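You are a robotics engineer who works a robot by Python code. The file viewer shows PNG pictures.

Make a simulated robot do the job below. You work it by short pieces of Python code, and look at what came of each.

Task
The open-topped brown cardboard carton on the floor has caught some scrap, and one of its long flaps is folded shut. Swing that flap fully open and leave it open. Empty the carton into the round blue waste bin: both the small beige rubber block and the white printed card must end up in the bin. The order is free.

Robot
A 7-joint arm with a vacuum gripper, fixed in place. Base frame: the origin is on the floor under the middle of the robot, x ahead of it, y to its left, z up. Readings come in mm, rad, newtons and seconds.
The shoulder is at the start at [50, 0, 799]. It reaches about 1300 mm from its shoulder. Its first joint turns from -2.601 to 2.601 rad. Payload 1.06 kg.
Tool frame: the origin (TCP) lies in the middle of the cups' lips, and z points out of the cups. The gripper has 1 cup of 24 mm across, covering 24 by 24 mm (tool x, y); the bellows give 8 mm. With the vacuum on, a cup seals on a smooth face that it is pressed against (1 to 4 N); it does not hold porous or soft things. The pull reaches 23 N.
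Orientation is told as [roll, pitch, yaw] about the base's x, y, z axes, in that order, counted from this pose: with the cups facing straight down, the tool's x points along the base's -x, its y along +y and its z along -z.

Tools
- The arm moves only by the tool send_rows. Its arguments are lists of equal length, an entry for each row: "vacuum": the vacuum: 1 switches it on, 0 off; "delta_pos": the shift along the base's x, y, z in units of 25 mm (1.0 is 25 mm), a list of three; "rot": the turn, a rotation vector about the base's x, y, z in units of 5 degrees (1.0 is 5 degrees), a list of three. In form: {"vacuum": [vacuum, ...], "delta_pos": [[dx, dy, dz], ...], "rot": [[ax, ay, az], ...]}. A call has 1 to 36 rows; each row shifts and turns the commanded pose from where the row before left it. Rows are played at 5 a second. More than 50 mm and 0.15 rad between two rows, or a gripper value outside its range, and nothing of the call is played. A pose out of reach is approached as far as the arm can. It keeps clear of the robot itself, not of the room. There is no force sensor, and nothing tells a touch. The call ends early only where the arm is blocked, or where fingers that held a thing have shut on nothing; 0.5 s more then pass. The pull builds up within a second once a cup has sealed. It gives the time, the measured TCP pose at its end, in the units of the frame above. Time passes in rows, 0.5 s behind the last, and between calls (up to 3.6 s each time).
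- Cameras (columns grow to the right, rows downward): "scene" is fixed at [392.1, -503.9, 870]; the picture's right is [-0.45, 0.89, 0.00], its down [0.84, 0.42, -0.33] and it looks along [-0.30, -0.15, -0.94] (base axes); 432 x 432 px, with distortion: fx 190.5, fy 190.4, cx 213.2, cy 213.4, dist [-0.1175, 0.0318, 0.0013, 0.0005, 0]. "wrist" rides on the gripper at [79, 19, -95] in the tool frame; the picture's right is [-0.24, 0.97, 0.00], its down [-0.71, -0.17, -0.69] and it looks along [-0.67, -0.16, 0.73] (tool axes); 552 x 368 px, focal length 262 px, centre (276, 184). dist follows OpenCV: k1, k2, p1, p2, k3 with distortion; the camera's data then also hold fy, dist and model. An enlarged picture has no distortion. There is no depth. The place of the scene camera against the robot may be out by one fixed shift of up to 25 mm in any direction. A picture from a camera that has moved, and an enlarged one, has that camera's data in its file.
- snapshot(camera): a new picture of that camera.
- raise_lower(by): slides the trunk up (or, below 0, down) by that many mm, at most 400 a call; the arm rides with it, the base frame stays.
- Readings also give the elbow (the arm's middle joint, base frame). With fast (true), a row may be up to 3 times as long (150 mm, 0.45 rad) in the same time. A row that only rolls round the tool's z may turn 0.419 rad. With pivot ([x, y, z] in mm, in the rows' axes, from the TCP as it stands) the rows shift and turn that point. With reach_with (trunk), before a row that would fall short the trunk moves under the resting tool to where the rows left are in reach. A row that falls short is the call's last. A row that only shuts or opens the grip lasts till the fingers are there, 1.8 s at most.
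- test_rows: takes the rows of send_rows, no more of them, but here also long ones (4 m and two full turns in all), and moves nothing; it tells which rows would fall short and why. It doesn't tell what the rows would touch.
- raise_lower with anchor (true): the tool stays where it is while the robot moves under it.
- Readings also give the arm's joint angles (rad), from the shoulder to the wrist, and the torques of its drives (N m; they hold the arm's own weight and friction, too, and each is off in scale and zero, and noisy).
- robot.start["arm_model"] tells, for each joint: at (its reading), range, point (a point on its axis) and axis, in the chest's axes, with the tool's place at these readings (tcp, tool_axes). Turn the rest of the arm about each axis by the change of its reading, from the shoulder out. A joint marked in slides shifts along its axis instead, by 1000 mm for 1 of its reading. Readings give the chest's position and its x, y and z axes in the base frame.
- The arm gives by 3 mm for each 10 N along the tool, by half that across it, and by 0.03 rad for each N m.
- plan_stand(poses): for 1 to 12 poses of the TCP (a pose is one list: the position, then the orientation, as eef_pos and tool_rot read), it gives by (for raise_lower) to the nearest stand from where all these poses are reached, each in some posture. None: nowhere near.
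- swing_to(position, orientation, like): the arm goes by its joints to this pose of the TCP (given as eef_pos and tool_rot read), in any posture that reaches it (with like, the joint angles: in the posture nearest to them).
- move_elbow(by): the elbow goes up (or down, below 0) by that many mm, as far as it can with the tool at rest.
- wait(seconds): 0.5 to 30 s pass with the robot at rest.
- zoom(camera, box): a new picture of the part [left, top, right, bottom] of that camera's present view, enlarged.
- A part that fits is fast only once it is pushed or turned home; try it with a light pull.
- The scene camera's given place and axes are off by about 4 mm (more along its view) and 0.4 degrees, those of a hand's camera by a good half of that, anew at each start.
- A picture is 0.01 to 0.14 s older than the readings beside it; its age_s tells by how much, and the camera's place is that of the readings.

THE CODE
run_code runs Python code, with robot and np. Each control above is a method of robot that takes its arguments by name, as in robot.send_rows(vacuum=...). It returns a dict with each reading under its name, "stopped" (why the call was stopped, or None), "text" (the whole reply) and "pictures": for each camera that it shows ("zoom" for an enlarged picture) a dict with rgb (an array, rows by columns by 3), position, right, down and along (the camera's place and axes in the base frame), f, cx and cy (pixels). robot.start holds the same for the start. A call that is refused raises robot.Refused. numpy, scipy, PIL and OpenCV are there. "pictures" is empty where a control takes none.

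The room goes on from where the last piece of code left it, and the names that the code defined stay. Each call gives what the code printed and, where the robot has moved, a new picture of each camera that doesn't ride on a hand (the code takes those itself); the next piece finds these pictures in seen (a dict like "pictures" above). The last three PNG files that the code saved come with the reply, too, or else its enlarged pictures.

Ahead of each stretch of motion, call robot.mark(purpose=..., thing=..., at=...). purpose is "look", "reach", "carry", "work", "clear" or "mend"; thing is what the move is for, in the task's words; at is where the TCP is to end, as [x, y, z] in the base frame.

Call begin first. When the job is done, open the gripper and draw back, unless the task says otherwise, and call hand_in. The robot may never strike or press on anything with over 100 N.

Request:
begin()

```text
The code runs in /workdir/runs/start0.
t: 0.0
eef_pos: [75.6, -529.0, 559.0]
tool_rot: [0.002, 0.001, -0.001]
joint angles: [1.52, 1.482, 0.024, 0.026, 0.0, -1.482, -1.52]
joint torques: [0.35, 14.99, -2.88, -1.86, -0.19, -0.01, 0.15]
elbow: [74.1, -427.3, 760.4]
trunk travel left (down, up): [-294.0, 416.0]
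chest position: [0.0, 0.4, 799.2]
chest axes: [[1.0, -0.0002, 0.0001], [0.0002, 1.0, 0.0], [-0.0001, 0.0, 1.0]]
at 0 s; pictures: scene
```

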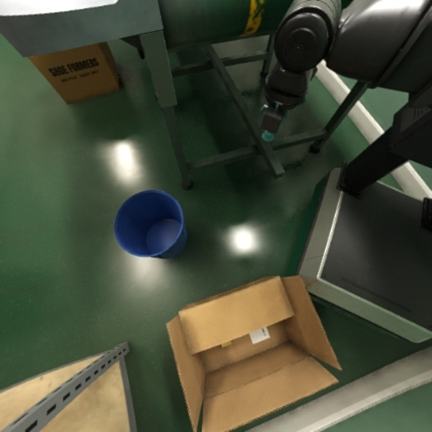

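```python
import json
from PIL import Image
s=robot.start
for k,v in s.items():
    if k!='pictures': print(k, v)
for k,v in s['pictures'].items():
    print(k,{a:b for a,b in v.items() if a!='rgb'})
z=robot.zoom(camera='scene',box=[150,250,350,432])
print(z['text'])
z1=z['pictures']['zoom']
print({a:b for a,b in z1.items() if a!='rgb'}, z1['rgb'].shape)
Image.fromarray(z1['rgb']).save('z1.png')
w=robot.snapshot(camera='wrist'); w0=w['pictures']['wrist']
print({a:b for a,b in w0.items() if a!='rgb'})
Image.fromarray(w0['rgb']).save('w0.png')
Image.fromarray(s['pictures']['scene']['rgb']).resize((1296,1296),Image.LANCZOS).save('s0.png')
```

```text
stopped None
text t: 0.0
eef_pos: [75.6, -529.0, 559.0]
tool_rot: [0.002, 0.001, -0.001]
joint angles: [1.52, 1.482, 0.024, 0.026, 0.0, -1.482, -1.52]
joint torques: [0.35, 14.99, -2.88, -1.86, -0.19, -0.01, 0.15]
elbow: [74.1, -427.3, 760.4]
trunk travel left (down, up): [-294.0, 416.0]
chest position: [0.0, 0.4, 799.2]
chest axes: [[1.0, -0.0002, 0.0001], [0.0002, 1.0, 0.0], [-0.0001, 0.0, 1.0]]
t 0.0
eef_pos [75.6, -529.0, 559.0]
tool_rot [0.002, 0.001, -0.001]
joint angles [1.52, 1.482, 0.024, 0.026, 0.0, -1.482, -1.52]
joint torques [0.35, 14.99, -2.88, -1.86, -0.19, -0.01, 0.15]
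elbow [74.1, -427.3, 760.4]
trunk travel left (down, up) [-294.0, 416.0]
chest position [0.0, 0.4, 799.2]
chest axes [[1.0, -0.0002, 0.0001], [0.0002, 1.0, 0.0], [-0.0001, 0.0, 1.0]]
arm_model {'at': [1.52053, 1.48248, 0.02496, 0.02688, 0.0, -1.48266, -1.52036], 'range': [[-2.56563, 2.56563], [0.66323, 2.40855], [0.0, 0.31416], [0.0, 0.31416], [-2.86234, 2.86234], [-2.00713, 2.00713], [-3.00197, 3.00197]], 'point': [[50.0, 0.0, -129.9], [50.1, 0.0, 0.1], [69.3, -382.9, -33.8], [71.6, -429.6, -38.0], [71.6, -429.6, -38.0], [76.6, -529.1, -46.8], [76.6, -529.1, -111.8]], 'axis': [[-0.0001, 0.0, -1.0], [-0.9987, -0.0502, 0.0001], [0.05, -0.9949, -0.0881], [0.05, -0.9949, -0.0881], [0.05, -0.9949, -0.0881], [-0.9987, -0.0502, 0.0001], [-0.0001, 0.0, -1.0]], 'slides': [False, False, True, True, False, False, False], 'tcp': [76.6, -529.1, -239.8], 'tool_axes': [[-1.0, 0.0002, 0.0001], [0.0002, 1.0, 0.0], [-0.0001, 0.0, -1.0]]}
scene {'position': array([ 392.1, -503.9,  870. ]), 'right': array([-0.4497,  0.8932,  0.    ]), 'down': array([ 0.8418,  0.4239, -0.3342]), 'along': array([-0.2985, -0.1503, -0.9425]), 'f': 190.5, 'cx': 213.2, 'cy': 213.4, 'fy': 190.4, 'dist': array([-0.1175,  0.0318,  0.0013,  0.0005,  0.    ]), 'model': 'radial', 'age_s': 0.108}
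wrist {'position': array([  -2.3, -510.4,  652.3]), 'right': array([ 2.358e-01,  9.718e-01, -7.000e-04]), 'down': array([ 0.7076, -0.1712,  0.6856]), 'along': array([ 0.6661, -0.1622, -0.728 ]), 'f': 261.6, 'cx': 276.0, 'cy': 184.0, 'age_s': 0.022}
1.94 times; it has an f, cx and cy of its own
{'position': array([ 392.1, -503.9,  870. ]), 'right': array([-0.4497,  0.8932,  0.    ]), 'down': array([ 0.8418,  0.4239, -0.3342]), 'along': array([-0.2985, -0.1503, -0.9425]), 'f': 369.9, 'cx': 137.4, 'cy': -45.9, 'age_s': 0.108} (432, 432, 3)
{'position': array([  -2.3, -510.4,  652.3]), 'right': array([ 2.358e-01,  9.718e-01, -7.000e-04]), 'down': array([ 0.7076, -0.1712,  0.6856]), 'along': array([ 0.6661, -0.1622, -0.728 ]), 'f': 261.6, 'cx': 276.0, 'cy': 184.0, 'age_s': 0.022}
at 0 s; pictures: z1.png, w0.png, s0.png
```

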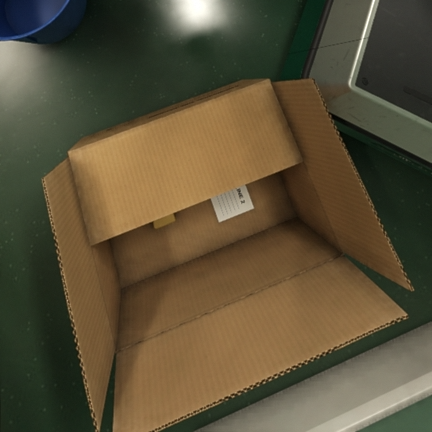

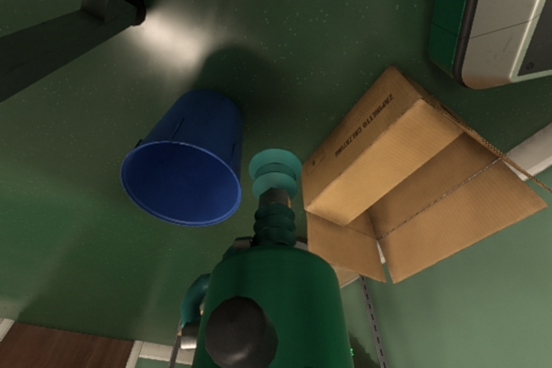

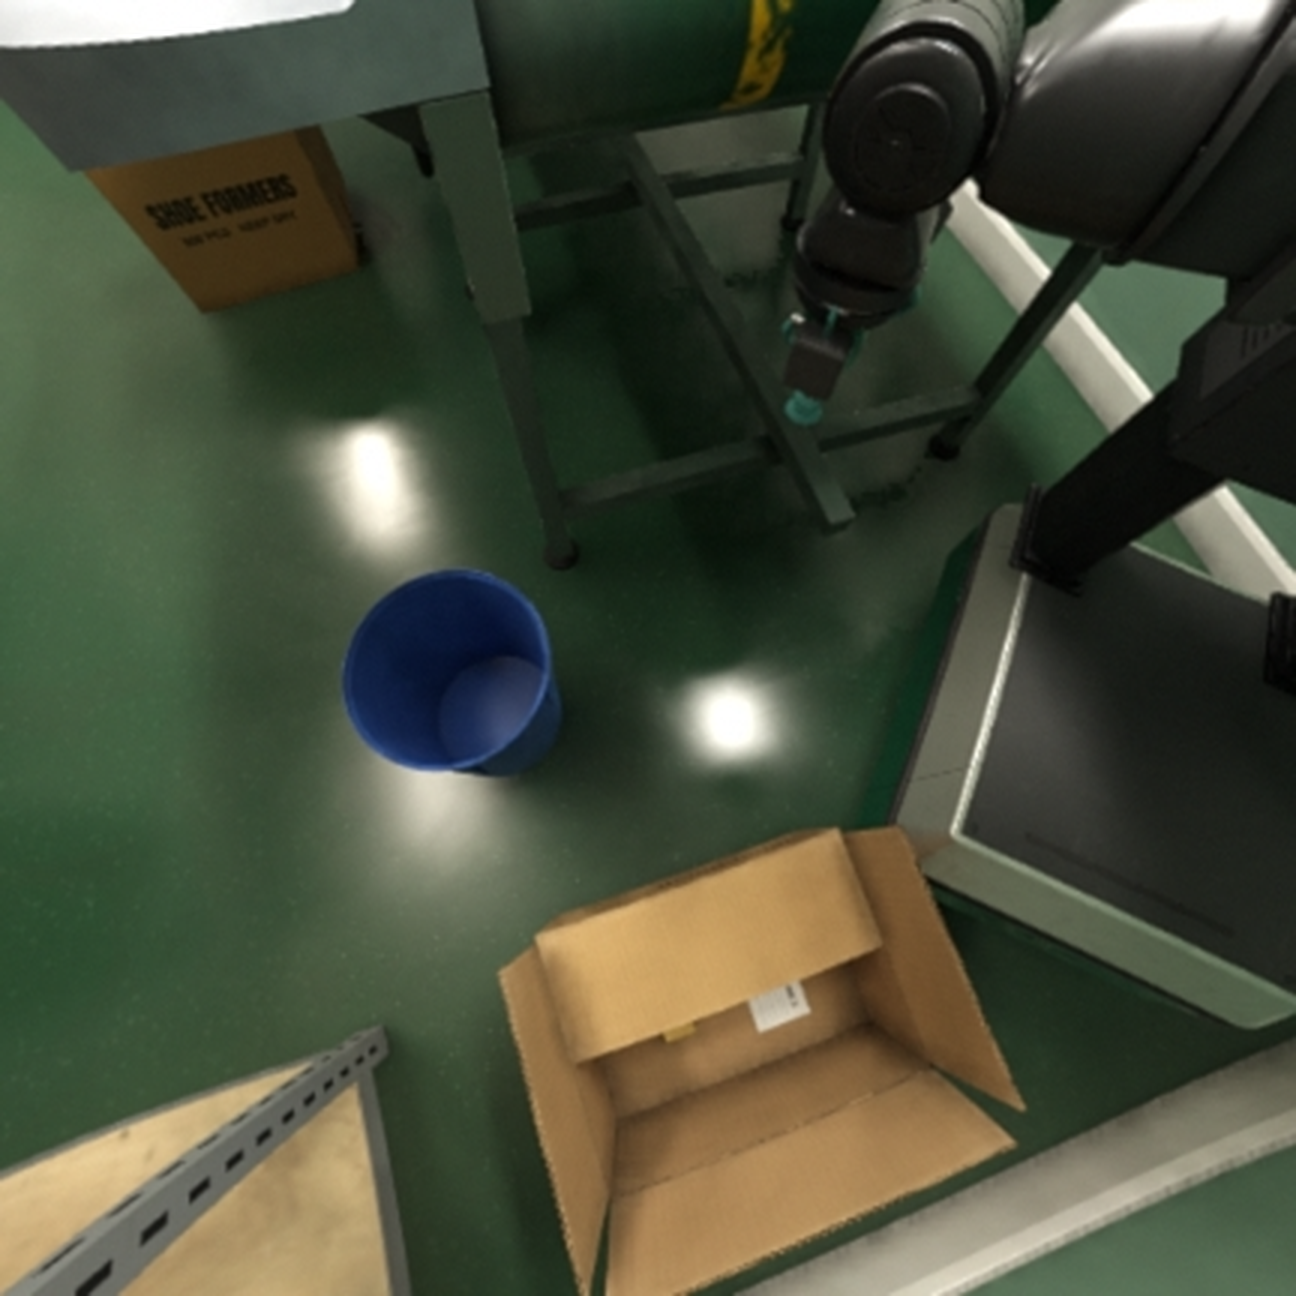

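```python
import cv2
def ray(p,u,v):
    if 'dist' in p and p.get('dist') is not None:
        K=np.array([[p['f'],0,p['cx']],[0,p.get('fy',p['f']),p['cy']],[0,0,1]])
        xy=cv2.undistortPointsIter(np.array([[[u,v]]],float),K,np.array(p['dist']),None,None,(3,100,1e-9))[0,0]
    else:
        xy=[(u-p['cx'])/p['f'],(v-p['cy'])/p.get('fy',p['f'])]
    d=np.array(p['right'])*xy[0]+np.array(p['down'])*xy[1]+np.array(p['along'])
    return np.array(p['position'],float),d/np.linalg.norm(d)
def onz(p,u,v,z):
    o,d=ray(p,u,v); return o+d*(z-o[2])/d[2]
def tri(*rs):
    A=np.zeros((3,3));b=np.zeros(3)
    for o,d in rs:
        M=np.eye(3)-np.outer(d,d);A+=M;b+=M@o
    X=np.linalg.solve(A,b)
    return X,[float(np.linalg.norm(np.cross(X-o,d))) for o,d in rs]
def proj(p,X):
    X=np.array(X,float)-p['position']
    x=X@p['right']/(X@p['along']);y=X@p['down']/(X@p['along'])
    if 'dist' in p:
        k1,k2,p1,p2,k3=p['dist'];r=x*x+y*y;f=1+k1*r+k2*r*r+k3*r**3
        x,y=x*f+2*p1*x*y+p2*(r+2*x*x),y*f+p1*(r+2*y*y)+2*p2*x*y
    return np.array([p['cx']+p['f']*x,p['cy']+p.get('fy',p['f'])*y])
def zm(cam,box,name,scale=2):
    p=robot.zoom(camera=cam,box=box)['pictures']['zoom']
    im=Image.fromarray(p['rgb']); im.resize((im.width*scale,im.height*scale),Image.LANCZOS).save(name)
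    print(name,p['rgb'].shape,p['f'],p['cx'],p['cy'])
    return p
sa=zm('scene',[155,250,345,432],'sa.png',3)
wa=zm('wrist',[285,40,552,300],'wa.png',3)
```

```text
sa.png (432, 432, 3) 389.2 133.2 -70.9
wa.png (368, 552, 3) 370.2 161.4 203.8
at 0 s; pictures: sa.png, wa.png
```

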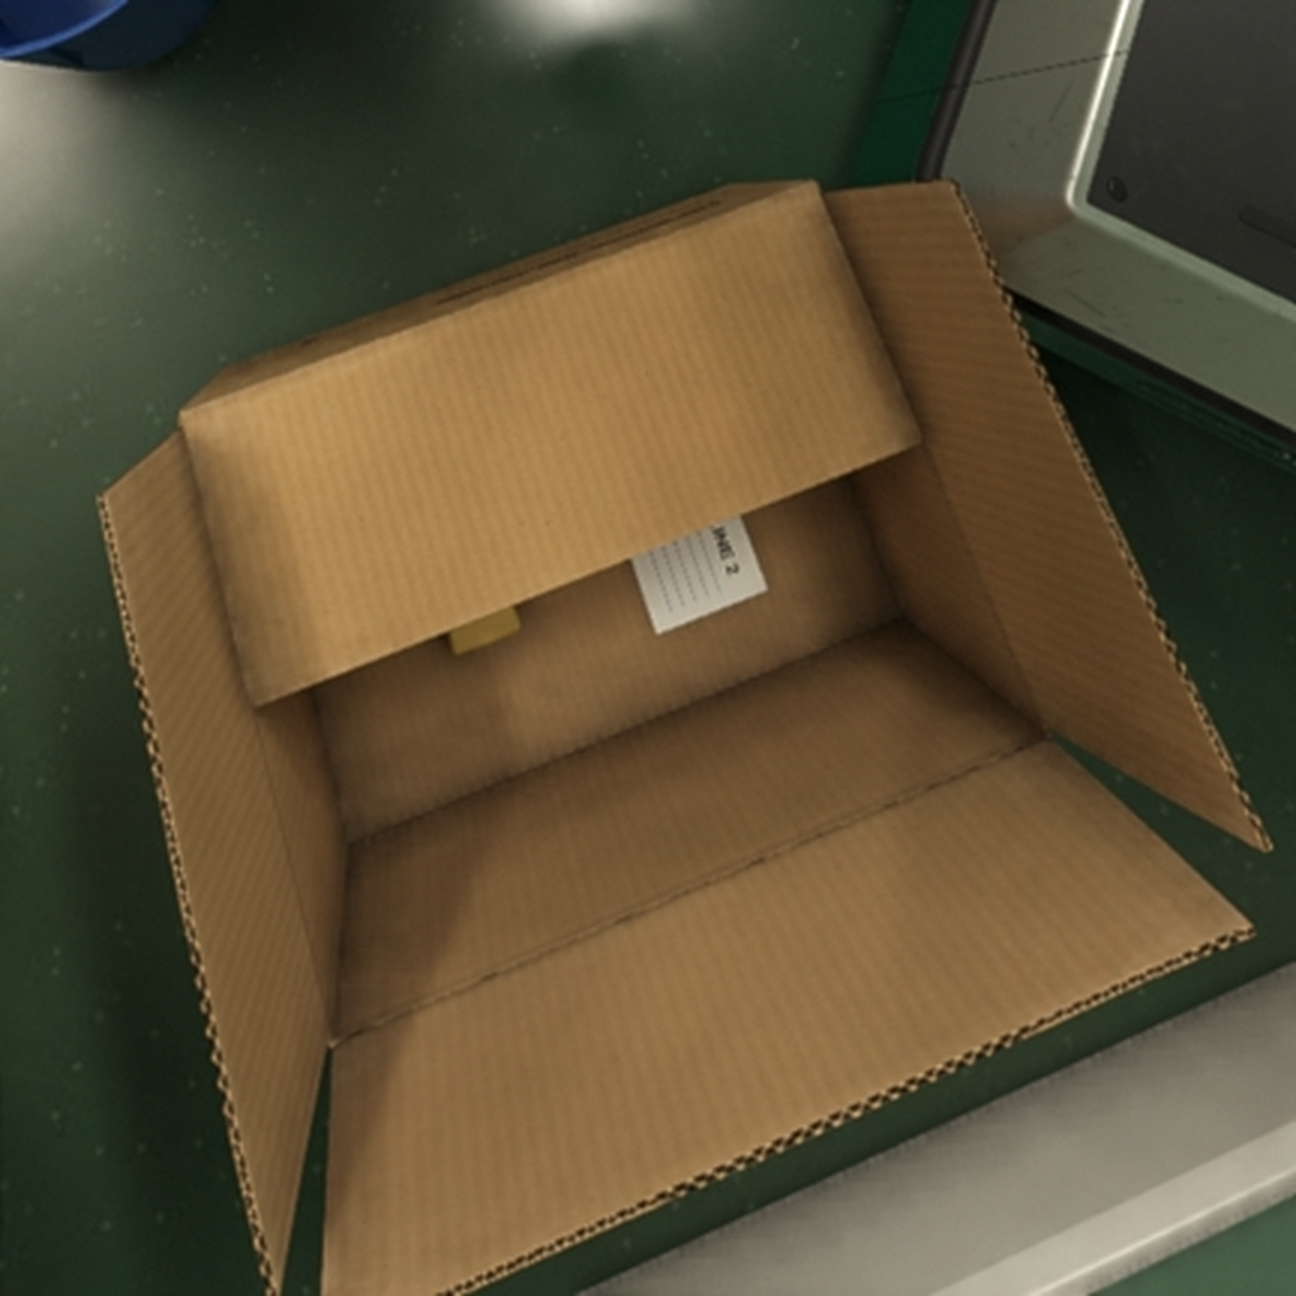

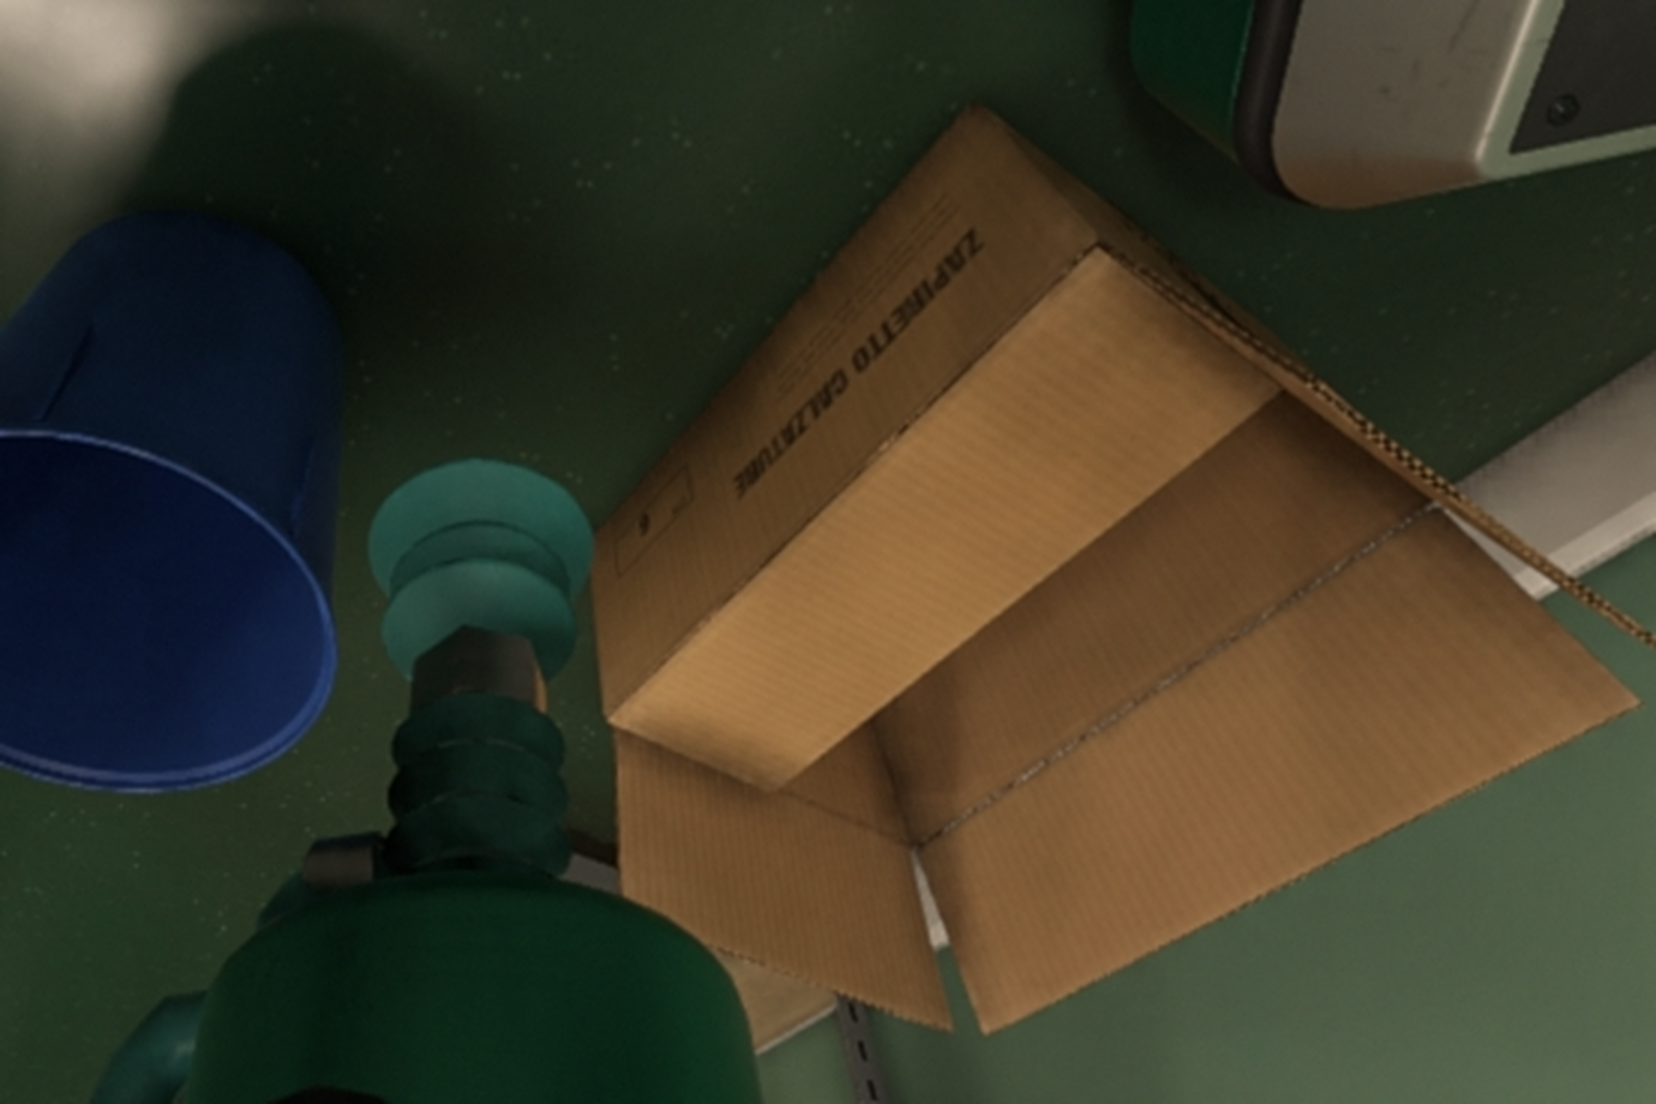

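```python
P={'A':((815,182),(1100,245)),'B':((181,412),(610,720)),'C':((921,441),(1285,392)),'D':((254,708),(775,792)),'E':((1048,737),(1440,505)),'F':((333,1045),(915,848)),'G':((1253,932),(1640,703)),'H':((725,185),(975,103)),'screw':((1116,188),(1562,109)),'plate':((1086,203),(1510,154))}
for k,(a,b) in P.items():
    X,e=tri(ray(sa,a[0]/3,a[1]/3),ray(wa,b[0]/3,b[1]/3)); print(k,X.round(1),np.round(e,1))
sb=zm('scene',[240,75,320,155],'sb.png',2)
sc=zm('scene',[105,180,195,270],'sc.png',2)
wb=zm('wrist',[100,80,280,235],'wb.png',2)
print(proj(sb,s['eef_pos'])*2)
```

```text
A [ 277.5 -297.8  178.2] [2.3 2.3]
B [ 536.3 -559.2  185.1] [0.1 0.1]
C [ 374.1 -205.2  185. ] [3.8 3.8]
D [ 629.7 -462.5  189.9] [0.4 0.4]
E [ 468.  -109.8  185.3] [4.3 4.3]
F [ 724.9 -368.7  186.1] [1.1 1.1]
G [ 477.2 -101.4  318.9] [3.6 3.6]
H [ 278.  -298.6   -1.4] [4.8 4.8]
screw [ 222.2 -179.8  246.8] [3.6 3.6]
plate [ 235.9 -191.   246. ] [3.7 3.7]
sb.png (432, 432, 3) 886.5 -119.5 707.7
sc.png (432, 432, 3) 863.8 514.3 160.7
wb.png (368, 552, 3) 621.0 480.2 246.9
[304.23092812 631.05474467]
at 0 s; pictures: sb.png, sc.png, wb.png
```

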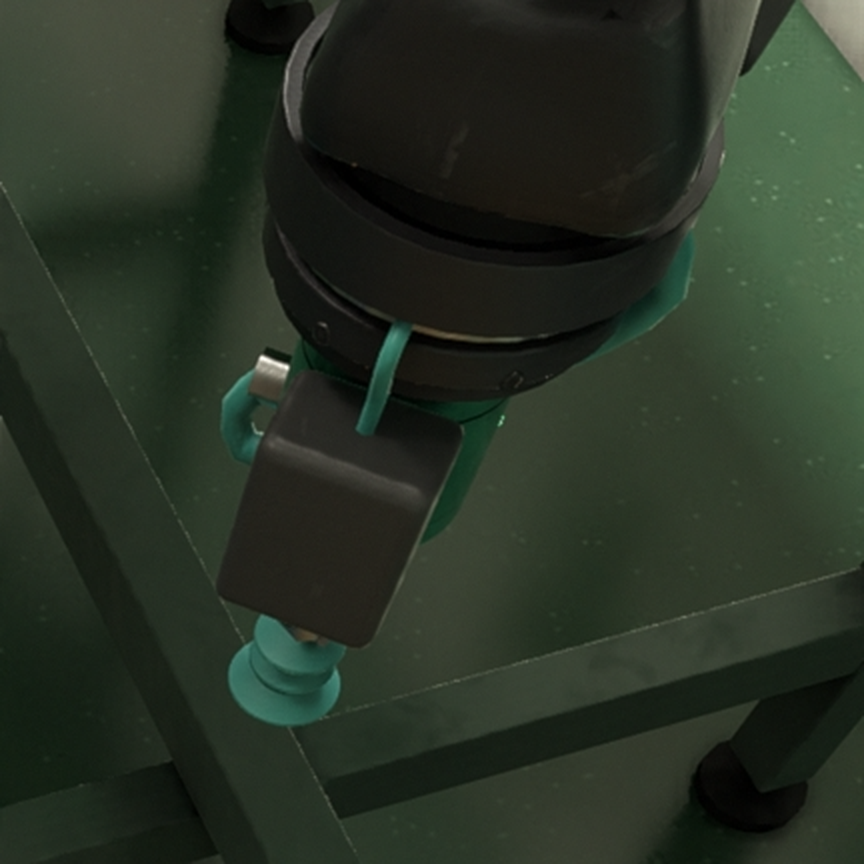

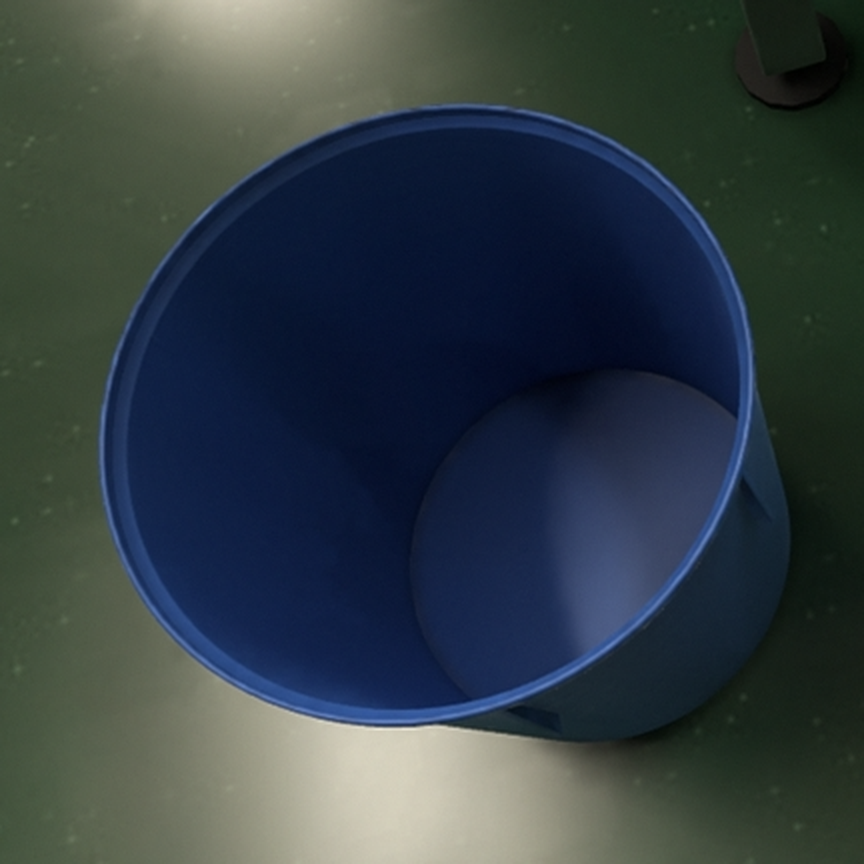

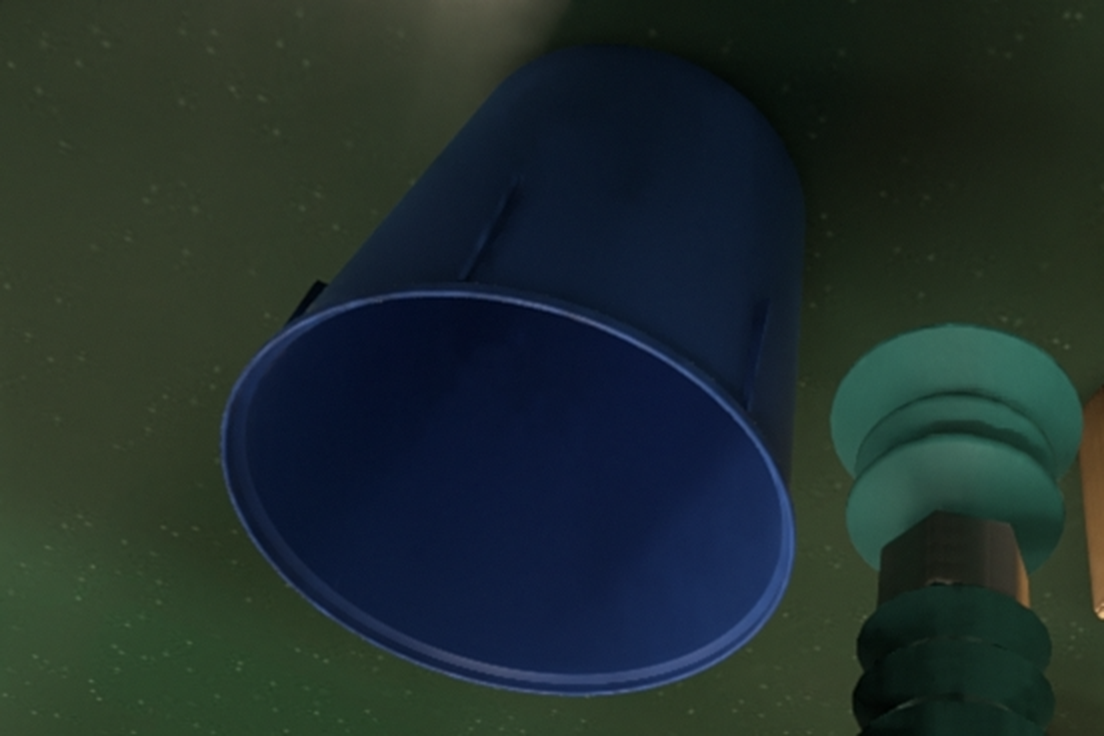

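```python
from scipy.optimize import least_squares
from scipy.spatial.transform import Rotation as Rot
def adj(p,sh,rv=(0,0,0)):
    q=dict(p);q['position']=np.array(p['position'])+sh
    R=Rot.from_rotvec(rv).as_matrix()
    for k in('right','down','along'): q[k]=R@np.array(p[k])
    return q
keys=list(P)
X0={k:tri(ray(sa,P[k][0][0]/3,P[k][0][1]/3),ray(wa,P[k][1][0]/3,P[k][1][1]/3))[0] for k in keys}
def res(x):
    sh,rv,sw,rw=x[:3],x[3:6],x[6:9],x[9:12]
    Xs=dict(zip(keys,x[12:].reshape(-1,3)))
    r=[]
    a=adj(sa,sh,rv);b=adj(wa,sw,rw)
    for k in keys:
        wgt=0.3 if k in 'C' else 1
        r+=list((proj(a,Xs[k])-np.array(P[k][0])/3)/0.7)+list(wgt*(proj(b,Xs[k])-np.array(P[k][1])/3)/0.7)
    r+=list((proj(adj(sb,sh,rv),s['eef_pos'])-np.array([285,681])/2)/1.5)
    r+=list((proj(adj(wb,sw,rw),s['eef_pos'])-np.array([957,420])/2)/3)
    r+=[Xs['H'][2]/1.5]
    r+=[(Xs['A'][2]-Xs['B'][2])/1,(Xs['E'][2]-Xs['F'][2])/1,(Xs['A'][2]-Xs['E'][2])/4,(Xs['C'][2]-Xs['D'][2])/1]
    r+=list(sh/15)+list(rv/0.005)+list(sw/2)+list(rw/0.004)
    return np.array(r)
o=least_squares(res,np.r_[np.zeros(12),np.concatenate([X0[k] for k in keys])],x_scale='jac')
print(o.x[:12].round(4),o.cost)
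SH,RV,SW,RW=o.x[:3],o.x[3:6],o.x[6:9],o.x[9:12]
Xs=dict(zip(keys,o.x[12:].reshape(-1,3)))
for k in keys: print(k,Xs[k].round(1))
print(o.fun.round(1))
a=adj(sa,SH,RV)
for nm,uv,z in [('card1',(657,633),4),('card2',(767,589),4),('blk1',(455,655),4),('blk2',(521,630),4),('inF',(347,845),4),('inE',(903,615),4)]:
    print(nm,onz(a,uv[0]/3,uv[1]/3,z).round(1))
# bin
rs=[(100,460),(160,265),(470,102),(670,175),(755,380),(690,575),(400,726),(200,664)]
rw_=[(222,440),(300,319),(450,283),(650,335),(796,535),(720,660),(570,696),(300,590)]
def rb(x):
    r=[]
    for u,v in rs: r.append(np.linalg.norm(onz(adj(sc,SH,RV),u/2,v/2,x[2])[:2]-x[:2])-x[3])
    for u,v in rw_: r.append(np.linalg.norm(onz(adj(wb,SW,RW),u/2,v/2,x[2])[:2]-x[:2])-x[3])
    return r
ob=least_squares(rb,[300,-750,250,100]);print(ob.x,ob.fun.round(1))
```

```text
[-1.2672e+00 -2.0141e+00  1.3917e+01  4.6000e-03 -4.0000e-04 -1.4000e-03
  2.2750e-01  7.3990e-01  2.2415e+00 -2.6000e-03  9.0000e-04  1.2000e-03] 6.413251747893669
A [ 275.4 -296.6  183.3]
B [ 538.8 -559.4  183.6]
C [ 374.  -202.3  187.3]
D [ 634.7 -461.2  187.4]
E [ 470.4 -102.7  183.1]
F [ 732.7 -365.7  182.9]
G [480.4 -93.5 318.2]
H [ 276.5 -295.8    0.3]
screw [ 220.3 -177.1  250.3]
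plate [ 234.  -188.2  249.4]
[-0.4 -0.5  0.5  0.4 -0.   0.3 -0.3 -0.6  0.2 -0.1 -0.3  0.3 -0.1  0.
  0.1 -0.2  0.6  0.1 -0.7 -0.3  0.  -0.1  0.2  0.5 -0.5  0.1  0.5  0.
  1.5  0.7 -1.3 -0.1 -0.6  0.1  0.3 -0.  -0.3  0.   0.2 -0.   0.1 -0.3
  0.2  0.3  0.2 -0.3  0.2  0.  -0.1 -0.1 -0.1  0.9  0.9 -0.1 -0.3  0.1
  0.4  1.1 -0.7  0.2  0.3]
card1 [ 549.3 -239.     4. ]
card2 [ 495.4 -184.8    4. ]
blk1 [ 617.5 -349.     4. ]
blk2 [ 586.6 -317.2    4. ]
inF [ 733.9 -365.5    4. ]
inE [ 469.7 -101.8    4. ]
[ 321.67316122 -786.31004157  268.93844614  121.28948016] [-0.5 -1.  -1.   0.1 -1.1 -0.  -0.5  0.2 -0.5 -0.2  1.5  2.2 -1.8 -0.6
  2.8  0.4]
at 0 s; pictures: none, as the robot has not moved
```

```python
A,B,E,F=Xs['A'],Xs['B'],Xs['E'],Xs['F']
U=(B-A);U[2]=0;L=np.linalg.norm(U);U/=L;N=np.array([-U[1],U[0],0]);Z=np.array([0,0,1.])
def loc(X): X=np.array(X)-A; return np.array([X@U,X@N,X[2]+A[2]])
def glob(u,n,z): X=A+u*U+n*N; X[2]=z; return X
print(U,N,L)
for k in 'ABCDEFG': print(k,loc(Xs[k]).round(1))
def onpl(p,u,v,X,n):
    o,d=ray(p,u,v); return o+d*((X-o)@n)/(d@n)
print('near short', loc(onpl(a,955/3,182/3,A+4*N,N)).round(1), loc(onpl(a,1272/3,850/3,E,N)).round(1))
print('far short', loc(onpl(a,100/3,497/3,A+4*N,N)).round(1), loc(onpl(adj(wa,SW,RW),952/3,1030/3,E,N)).round(1))
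print('long far', loc(onpl(adj(wa,SW,RW),987/3,1034/3,B,U)).round(1))
am=s['arm_model']
def fk(q,h):
    T=np.eye(4);Ts=[]
    for i in range(7):
        d=q[i]-am['at'][i];ax=np.array(am['axis'][i]);ax=ax/np.linalg.norm(ax);p=np.array(am['point'][i]);M=np.eye(4)
        if am['slides'][i]: M[:3,3]=ax*d*1000
        else:
            R=Rot.from_rotvec(ax*d).as_matrix();M[:3,:3]=R;M[:3,3]=p-R@p
        T=T@M;Ts.append(T[:3,:3]@p+T[:3,3]+[0,0,h])
    return T[:3,:3]@am['tcp']+T[:3,3]+[0,0,h],T[:3,:3]@np.array(am['tool_axes']).T,Ts
R0=np.diag([-1.,1,-1])
lo,hi=np.array(am['range']).T
def ik(p,R,h,q0):
    def r(q):
        pp,RR,_=fk(q,h); return np.r_[(pp-p)/100,Rot.from_matrix(RR@R.T).as_rotvec(),0.01*(q[2]-q[3])]
    o=least_squares(r,np.clip(q0,lo+1e-4,hi-1e-4),bounds=(lo,hi));return o.x,np.linalg.norm(o.fun)
print(fk(s['joint angles'],799.2)[0])
print('bin loc',loc([*ob.x[:2],269]),'shoulder',loc([50,0,0]))
for nm,uv in [('leg1',(187,185)),('leg2',(315,149)),('base',(287,272))]:
    X=onz(adj(s['pictures']['scene'],SH,RV),*uv,0);print(nm,X.round(),loc(X).round())
for h in (799,650,520):
  for u in (120,186):
    print('h',h,'u',u);q=np.array(s['joint angles'])
    for th in (0,30,60,90,105,120,135,150):
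        Rr=Rot.from_rotvec(U*np.radians(th)).as_matrix()
        p=glob(u,0,183)+Rr@(N*110+Z*4)
        q,e=ik(p,Rr@R0,h,q);print(th,q.round(2),round(e,3),loc(fk(q,h)[2][5]).round())
```

```text
[ 0.70776393 -0.70644903  0.        ] [0.70644903 0.70776393 0.        ] 372.0481290495733
A [  0.    0.  183.3]
B [372.    0.  183.6]
C [  3.2 136.4 187.3]
D [370.6 137.3 187.4]
E [  1.  275.  183.1]
F [372.5 274.2 182.9]
G [  1.6 288.5 318.2]
near short [ -3.7   4.  349. ] [-24.1 275.  308.1]
far short [378.6   4.  342.3] [389.8 275.  312.9]
long far [372.  284.2 320.6]
[  76.788049   -527.26757018  559.3086709 ]
bin loc [ 378.6955379  -313.94396832  269.        ] shoulder [-369.07288802   50.65467292    0.        ]
leg1 [  32. -835.    0.] [ 208. -553.    0.]
leg2 [-520. -287.    0.] [-570. -555.    0.]
base [ 213. -215.    0.] [-102.   13.    0.]
h 799 u 120
0 [ 0.66  0.87  0.08  0.08  0.   -0.87 -0.66] 0.0 [120. 110. 380.]
30 [ 0.89  0.9   0.07  0.07  0.61 -1.05 -1.24] 0.0 [120.  -3. 409.]
60 [ 1.11  0.89  0.09  0.09  0.97 -1.47 -1.53] 0.0 [ 120. -116.  377.]
90 [ 1.25  0.83  0.13  0.13  1.24 -1.91 -1.59] 0.0 [ 120. -197.  293.]
105 [ 1.3   0.79  0.15  0.15  1.39 -2.01 -1.55] 0.114 [ 105. -220.  253.]
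120 [ 1.35  0.74  0.15  0.15  1.56 -2.01 -1.47] 0.318 [  76. -232.  217.]
135 [ 1.38  0.67  0.16  0.16  1.79 -2.01 -1.32] 0.494 [  47. -229.  171.]
150 [ 1.4   0.66  0.17  0.17  1.85 -2.01 -1.22] 0.668 [  47. -241.  149.]
h 799 u 186
0 [ 0.68  0.93  0.11  0.11  0.   -0.93 -0.68] 0.0 [186. 110. 380.]
30 [ 0.88  0.96  0.1   0.1   0.59 -1.1  -1.2 ] 0.0 [186.  -3. 409.]
60 [ 1.08  0.94  0.12  0.12  0.99 -1.48 -1.46] 0.0 [ 186. -116.  377.]
90 [ 1.2   0.88  0.16  0.16  1.29 -1.89 -1.52] 0.0 [ 186. -197.  293.]
105 [ 1.25  0.83  0.17  0.17  1.46 -2.01 -1.49] 0.079 [ 175. -220.  248.]
120 [ 1.29  0.78  0.18  0.18  1.65 -2.01 -1.41] 0.271 [ 146. -231.  209.]
135 [ 1.3   0.72  0.18  0.18  1.89 -2.01 -1.27] 0.434 [ 118. -227.  161.]
150 [ 1.29  0.66  0.19  0.19  2.17 -2.01 -1.08] 0.554 [ 100. -208.  114.]
h 650 u 120
0 [ 0.66  1.07  0.04  0.04  0.   -1.07 -0.66] 0.0 [120. 110. 380.]
30 [ 0.89  1.11  0.03  0.03  0.56 -1.23 -1.11] 0.0 [120.  -3. 409.]
60 [ 1.11  1.08  0.05  0.05  0.96 -1.58 -1.36] 0.0 [ 120. -116.  377.]
90 [ 1.25  0.99  0.09  0.09  1.3  -1.96 -1.42] 0.0 [ 120. -197.  293.]
105 [ 1.31  0.94  0.1   0.1   1.48 -2.01 -1.38] 0.138 [  99. -219.  253.]
120 [ 1.35  0.87  0.1   0.1   1.68 -2.01 -1.29] 0.31 [  72. -228.  209.]
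135 [ 1.36  0.79  0.11  0.11  1.94 -2.01 -1.15] 0.451 [  47. -220.  157.]
150 [ 1.33  0.7   0.12  0.12  2.28 -2.01 -0.95] 0.545 [  29. -191.  103.]
h 650 u 186
0 [ 0.68  1.12  0.07  0.07  0.   -1.12 -0.68] 0.0 [186. 110. 380.]
30 [ 0.88  1.16  0.06  0.06  0.55 -1.27 -1.08] 0.0 [186.  -3. 409.]
60 [ 1.08  1.13  0.08  0.08  0.98 -1.58 -1.31] 0.0 [ 186. -116.  377.]
90 [ 1.2   1.04  0.11  0.11  1.35 -1.93 -1.36] 0.0 [ 186. -197.  293.]
105 [ 1.25  0.98  0.12  0.12  1.54 -2.01 -1.32] 0.091 [ 172. -219.  247.]
120 [ 1.28  0.92  0.13  0.13  1.76 -2.01 -1.24] 0.25 [ 146. -228.  201.]
135 [ 1.29  0.84  0.14  0.14  2.02 -2.01 -1.11] 0.379 [ 123. -220.  149.]
150 [ 1.26  0.76  0.15  0.15  2.35 -2.01 -0.93] 0.467 [ 106. -191.   94.]
h 520 u 120
0 [ 0.66  1.29  0.02  0.02  0.   -1.29 -0.66] 0.0 [120. 110. 380.]
30 [ 0.89  1.35  0.01  0.01  0.53 -1.43 -0.99] 0.0 [120.  -3. 409.]
60 [ 1.11  1.3   0.03  0.03  0.97 -1.71 -1.19] 0.0 [ 120. -116.  377.]
90 [ 1.25  1.18  0.06  0.06  1.38 -2.   -1.22] 0.0 [ 120. -197.  293.]
105 [ 1.31  1.1   0.06  0.06  1.59 -2.01 -1.18] 0.145 [  96. -217.  249.]
120 [ 1.34  1.02  0.07  0.07  1.82 -2.01 -1.09] 0.277 [  74. -223.  198.]
135 [ 1.34  0.92  0.07  0.07  2.09 -2.01 -0.97] 0.379 [  56. -213.  143.]
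150 [ 1.3   0.83  0.08  0.08  2.4  -2.01 -0.81] 0.441 [  45. -184.   88.]
h 520 u 186
0 [ 0.68  1.32  0.05  0.05  0.   -1.33 -0.68] 0.0 [186. 110. 380.]
30 [ 0.88  1.37  0.04  0.04  0.53 -1.45 -0.97] 0.0 [186.  -3. 409.]
60 [ 1.08  1.33  0.06  0.06  0.99 -1.69 -1.14] 0.0 [ 186. -116.  377.]
90 [ 1.2   1.21  0.08  0.08  1.42 -1.96 -1.17] 0.0 [ 186. -197.  293.]
105 [ 1.25  1.14  0.09  0.09  1.64 -2.01 -1.13] 0.088 [ 171. -218.  244.]
120 [ 1.27  1.06  0.1   0.1   1.87 -2.01 -1.06] 0.208 [ 150. -225.  192.]
135 [ 1.27  0.98  0.1   0.1   2.14 -2.01 -0.95] 0.301 [ 134. -215.  136.]
150 [ 1.23  0.9   0.11  0.11  2.45 -2.01 -0.81] 0.36 [ 123. -187.   82.]
at 0 s; pictures: none, as the robot has not moved
```

```python
from scipy.spatial.transform import Slerp
cur={'p':np.array(s['eef_pos'],float),'R':Rot.from_euler('xyz',s['tool_rot'])}
last=s
def rows(poses,vac,start=None):
    p,R=(cur['p'],cur['R']) if start is None else start
    dp=[];dr=[]
    for pp,RR in poses:
        dp.append(((pp-p)/25).tolist());dr.append((np.degrees((RR*R.inv()).as_rotvec())/5).tolist());p,R=pp,RR
    v=[vac]*len(dp) if np.isscalar(vac) else list(vac)
    return dict(vacuum=v,delta_pos=dp,rot=dr)
def go(poses,vac,**kw):
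    global last
    r=robot.send_rows(**rows(poses,vac),**kw);last=r
    cur['p'],cur['R']=np.array(poses[-1][0]),poses[-1][1]
    print(r['text']);print('stopped',r['stopped'],'loc',loc(r['eef_pos']).round(1),'err',(np.array(r['eef_pos'])-cur['p']).round(1),np.degrees((Rot.from_euler('xyz',r['tool_rot'])*cur['R'].inv()).as_rotvec()).round(1))
    return r
def bez(ctrl,R1,step=42,rstep=0.13,start=None,rwin=(0,1)):
    p0,Ra=(cur['p'],cur['R']) if start is None else start
    from math import comb
    c=np.array([p0]+list(ctrl));n=len(c)-1;t=np.linspace(0,1,400)
    pts=sum(comb(n,i)*((1-t)**(n-i)*t**i)[:,None]*c[i] for i in range(n+1))
    sl=np.r_[0,np.cumsum(np.linalg.norm(np.diff(pts,axis=0),axis=1))]
    fr=np.clip((sl/sl[-1]-rwin[0])/(rwin[1]-rwin[0]),0,1);rv=(R1*Ra.inv()).as_rotvec()
    cost=np.r_[0,np.cumsum(np.maximum(np.diff(sl)/step,np.diff(fr)*np.linalg.norm(rv)/rstep))]
    m=int(np.ceil(cost[-1]+1));w=np.ones(m);w[0]=w[-1]=0.5;cs=np.cumsum(w)/w.sum()*cost[-1]
    return [(np.array([np.interp(x,cost,pts[:,k]) for k in range(3)]),Rot.from_rotvec(rv*np.interp(x,cost,fr))*Ra) for x in cs]
I=Rot.identity()
def save(p,name,scale=2):
    im=Image.fromarray(p['rgb']); im.resize((im.width*scale,im.height*scale),Image.LANCZOS).save(name)
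tgt=glob(200,112,235)
ps=bez([glob(185,80,400),tgt],I)
print(len(ps),robot.test_rows(**rows(ps,0))['text'])
robot.mark(purpose='reach',thing='the shut long flap of the carton',at=glob(200,112,186).tolist())
r=go(ps,0)
w1=robot.snapshot(camera='wrist')['pictures']['wrist'];save(w1,'w1.png',3)
```

```text
15 would fall short: row 14, 15 (row 14: the arm would meet the robot's body; short by 14.0 mm and 0.0 rad; the last pose is in reach with the trunk moved by -50.0 mm; with reach_with the robot looks for a place from which the rows are in reach)
t: 3.3
eef_pos: [485.5, -362.9, 270.1]
tool_rot: [0.002, 0.001, -0.001]
joint angles: [0.695, 1.037, 0.087, 0.091, -0.002, -1.037, -0.695]
joint torques: [0.8, 16.86, -18.76, -12.36, -0.07, -0.03, 0.11]
elbow: [416.9, -310.4, 516.2]
out of reach, approached as far as the arm can: row 14 (row 14: the arm would meet the robot's body; short by 16.0 mm and 0.0 rad)
joints allow a turn about the tool's z of: [3.665, -2.269]
trunk travel left (down, up): [-294.0, 416.0]
chest position: [0.1, 0.4, 799.2]
chest axes: [[1.0, 0.0, 0.0], [0.0, 1.0, 0.0001], [0.0, -0.0001, 1.0]]
stopped None loc [195.5 101.5 270.1] err [-10.6  -4.3  35.1] [ 0.1  0.1 -0.1]
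at 3 s; pictures: scene, w1.png
```

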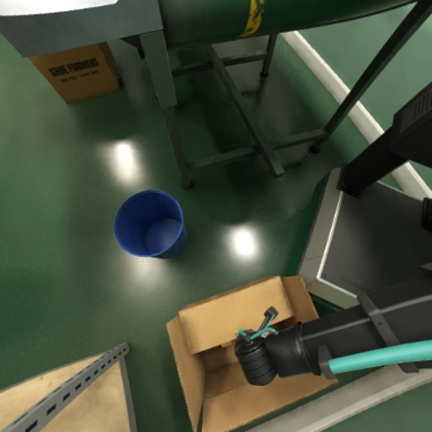

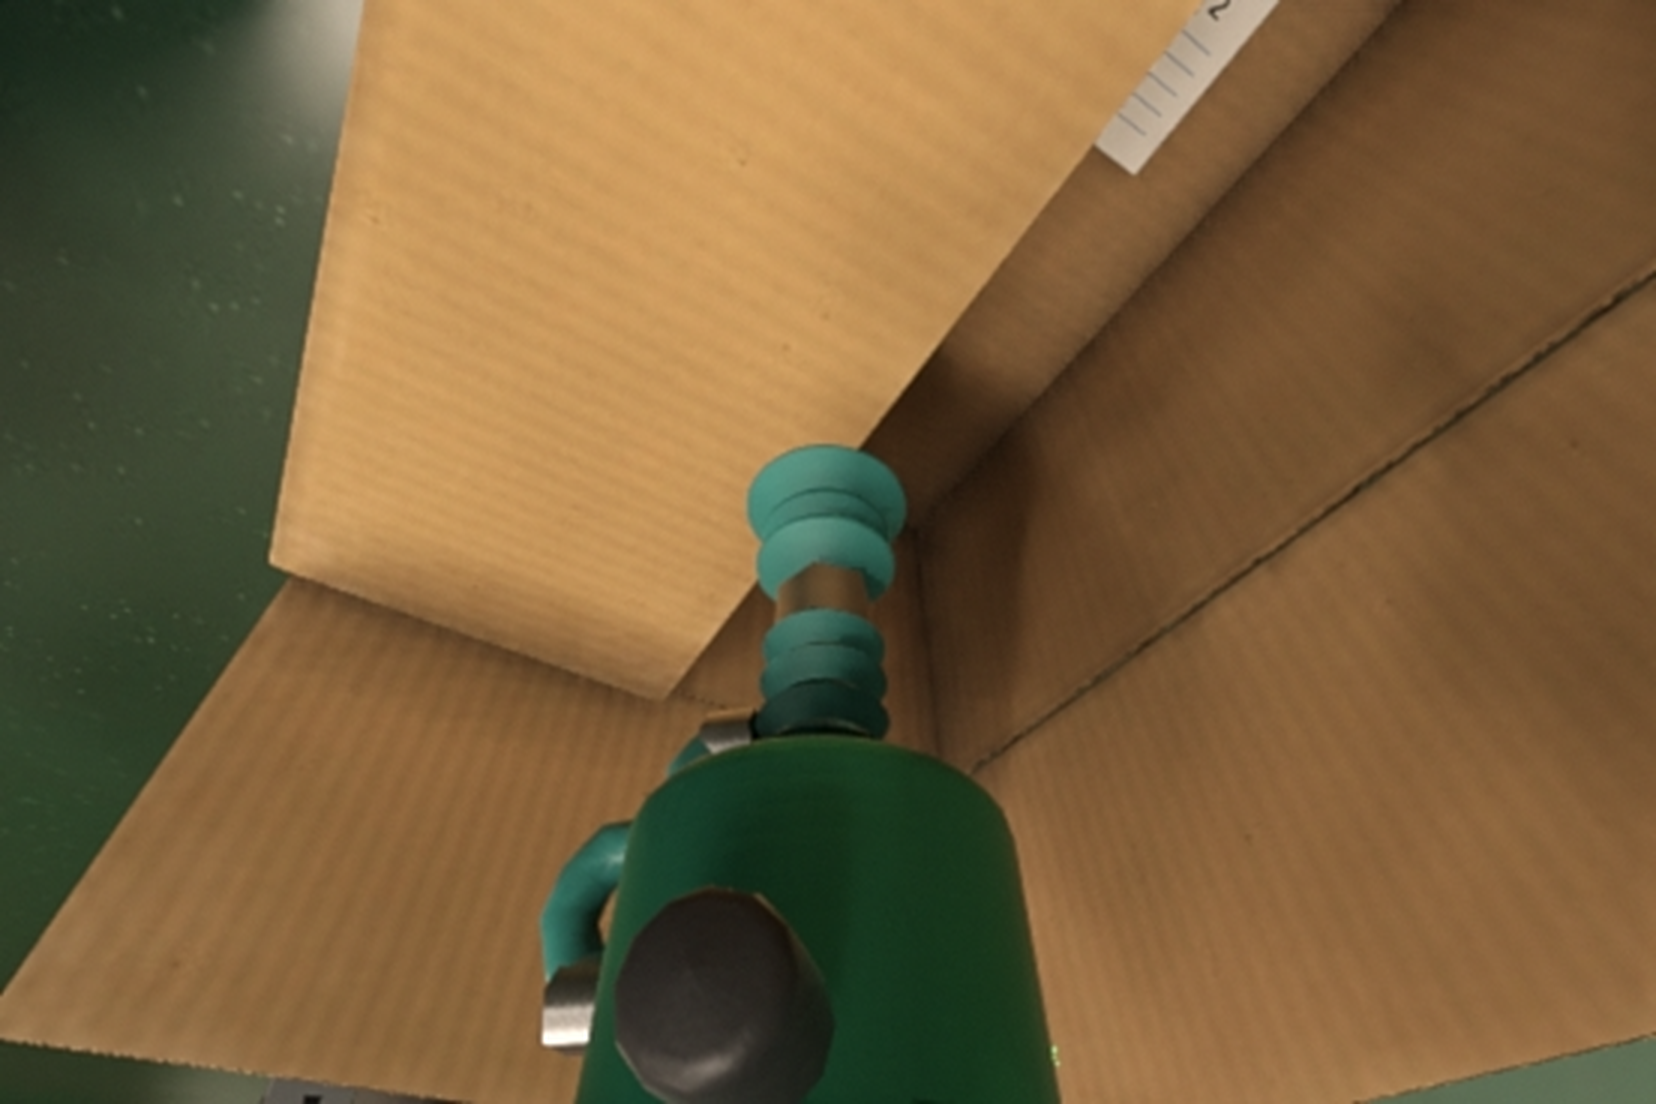

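```python
cur['p']=np.array(r['eef_pos'],float);cur['R']=Rot.from_euler('xyz',r['tool_rot'])
def pose6(p,R): return list(map(float,p))+list(map(float,R.as_euler('xyz')))
def flap(th,u=200,rr=112,off=4):
    Rr=Rot.from_rotvec(U*np.radians(th));return (glob(u,0,183)+Rr.apply(N*rr+Z*off),Rr)
for nm,pr in [('flap0',flap(0)),('flap45',flap(45)),('flap90',flap(90)),('flap97',flap(97)),('flap105',flap(105)),('flap120',flap(120)),('block',(glob(270,180,25),I)),('card',(glob(120,190,3),I)),('card2',(glob(138,215,3),I))]:
    print(nm,robot.plan_stand(poses=[pose6(*pr)])['text'])
    print('    ',robot.test_rows(**rows([pr],0))['text'])
sd=zm('scene',[220,220,432,432],'sd.png',3)
se=zm('scene',[270,0,432,260],'se.png',3)
```

```text
flap0 by: -100.0
     would fall short: row 1 (row 1: the arm would meet the robot's body; short by 84.0 mm and 0.0 rad; the last pose is in reach with the trunk moved by -100.0 mm; with reach_with the robot looks for a place from which the rows are in reach)
flap45 by: -100.0
     would fall short: row 1 (row 1: the arm would meet the robot's body; short by 26.0 mm and 0.768 rad; the last pose is in reach with the trunk moved by -100.0 mm; with reach_with the robot looks for a place from which the rows are in reach)
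flap90 by: -200.0
     would fall short: row 1 (row 1: the arm would meet the robot's body; short by 108.0 mm and 1.553 rad; the last pose is in reach with the trunk moved by -150.0 mm; with reach_with the robot looks for a place from which the rows are in reach)
flap97 by: -200.0
     would fall short: row 1 (row 1: the arm would meet the robot's body; short by 121.0 mm and 1.676 rad; the last pose is in reach with the trunk moved by -150.0 mm; with reach_with the robot looks for a place from which the rows are in reach)
flap105 by: None
     would fall short: row 1 (row 1: the arm would meet the robot's body; short by 135.0 mm and 1.833 rad; no clear posture reaches the last pose from here; with reach_with the robot looks for a place from which the rows are in reach)
flap120 by: None
     would fall short: row 1 (row 1: the arm would meet the robot's body; short by 161.0 mm and 2.077 rad; no clear posture reaches the last pose from here; with reach_with the robot looks for a place from which the rows are in reach)
block by: -200.0
     would fall short: row 1 (row 1: the arm would meet the robot's body; short by 268.0 mm and 0.0 rad; the last pose is in reach with the trunk moved by -200.0 mm; with reach_with the robot looks for a place from which the rows are in reach)
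card by: None
     would fall short: row 1 (row 1: the arm would meet the robot's body; short by 291.0 mm and 0.0 rad; no clear posture reaches the last pose from here; with reach_with the robot looks for a place from which the rows are in reach)
card2 by: None
     would fall short: row 1 (row 1: the arm would meet the robot's body; short by 296.0 mm and 0.0 rad; the last pose is in reach with the trunk moved by -250.0 mm; with reach_with the robot looks for a place from which the rows are in reach)
sd.png (432, 432, 3) 346.2 -12.4 -11.5
se.png (432, 432, 3) 281.6 68.1 355.5
at 3 s; pictures: scene, sd.png, se.png
```

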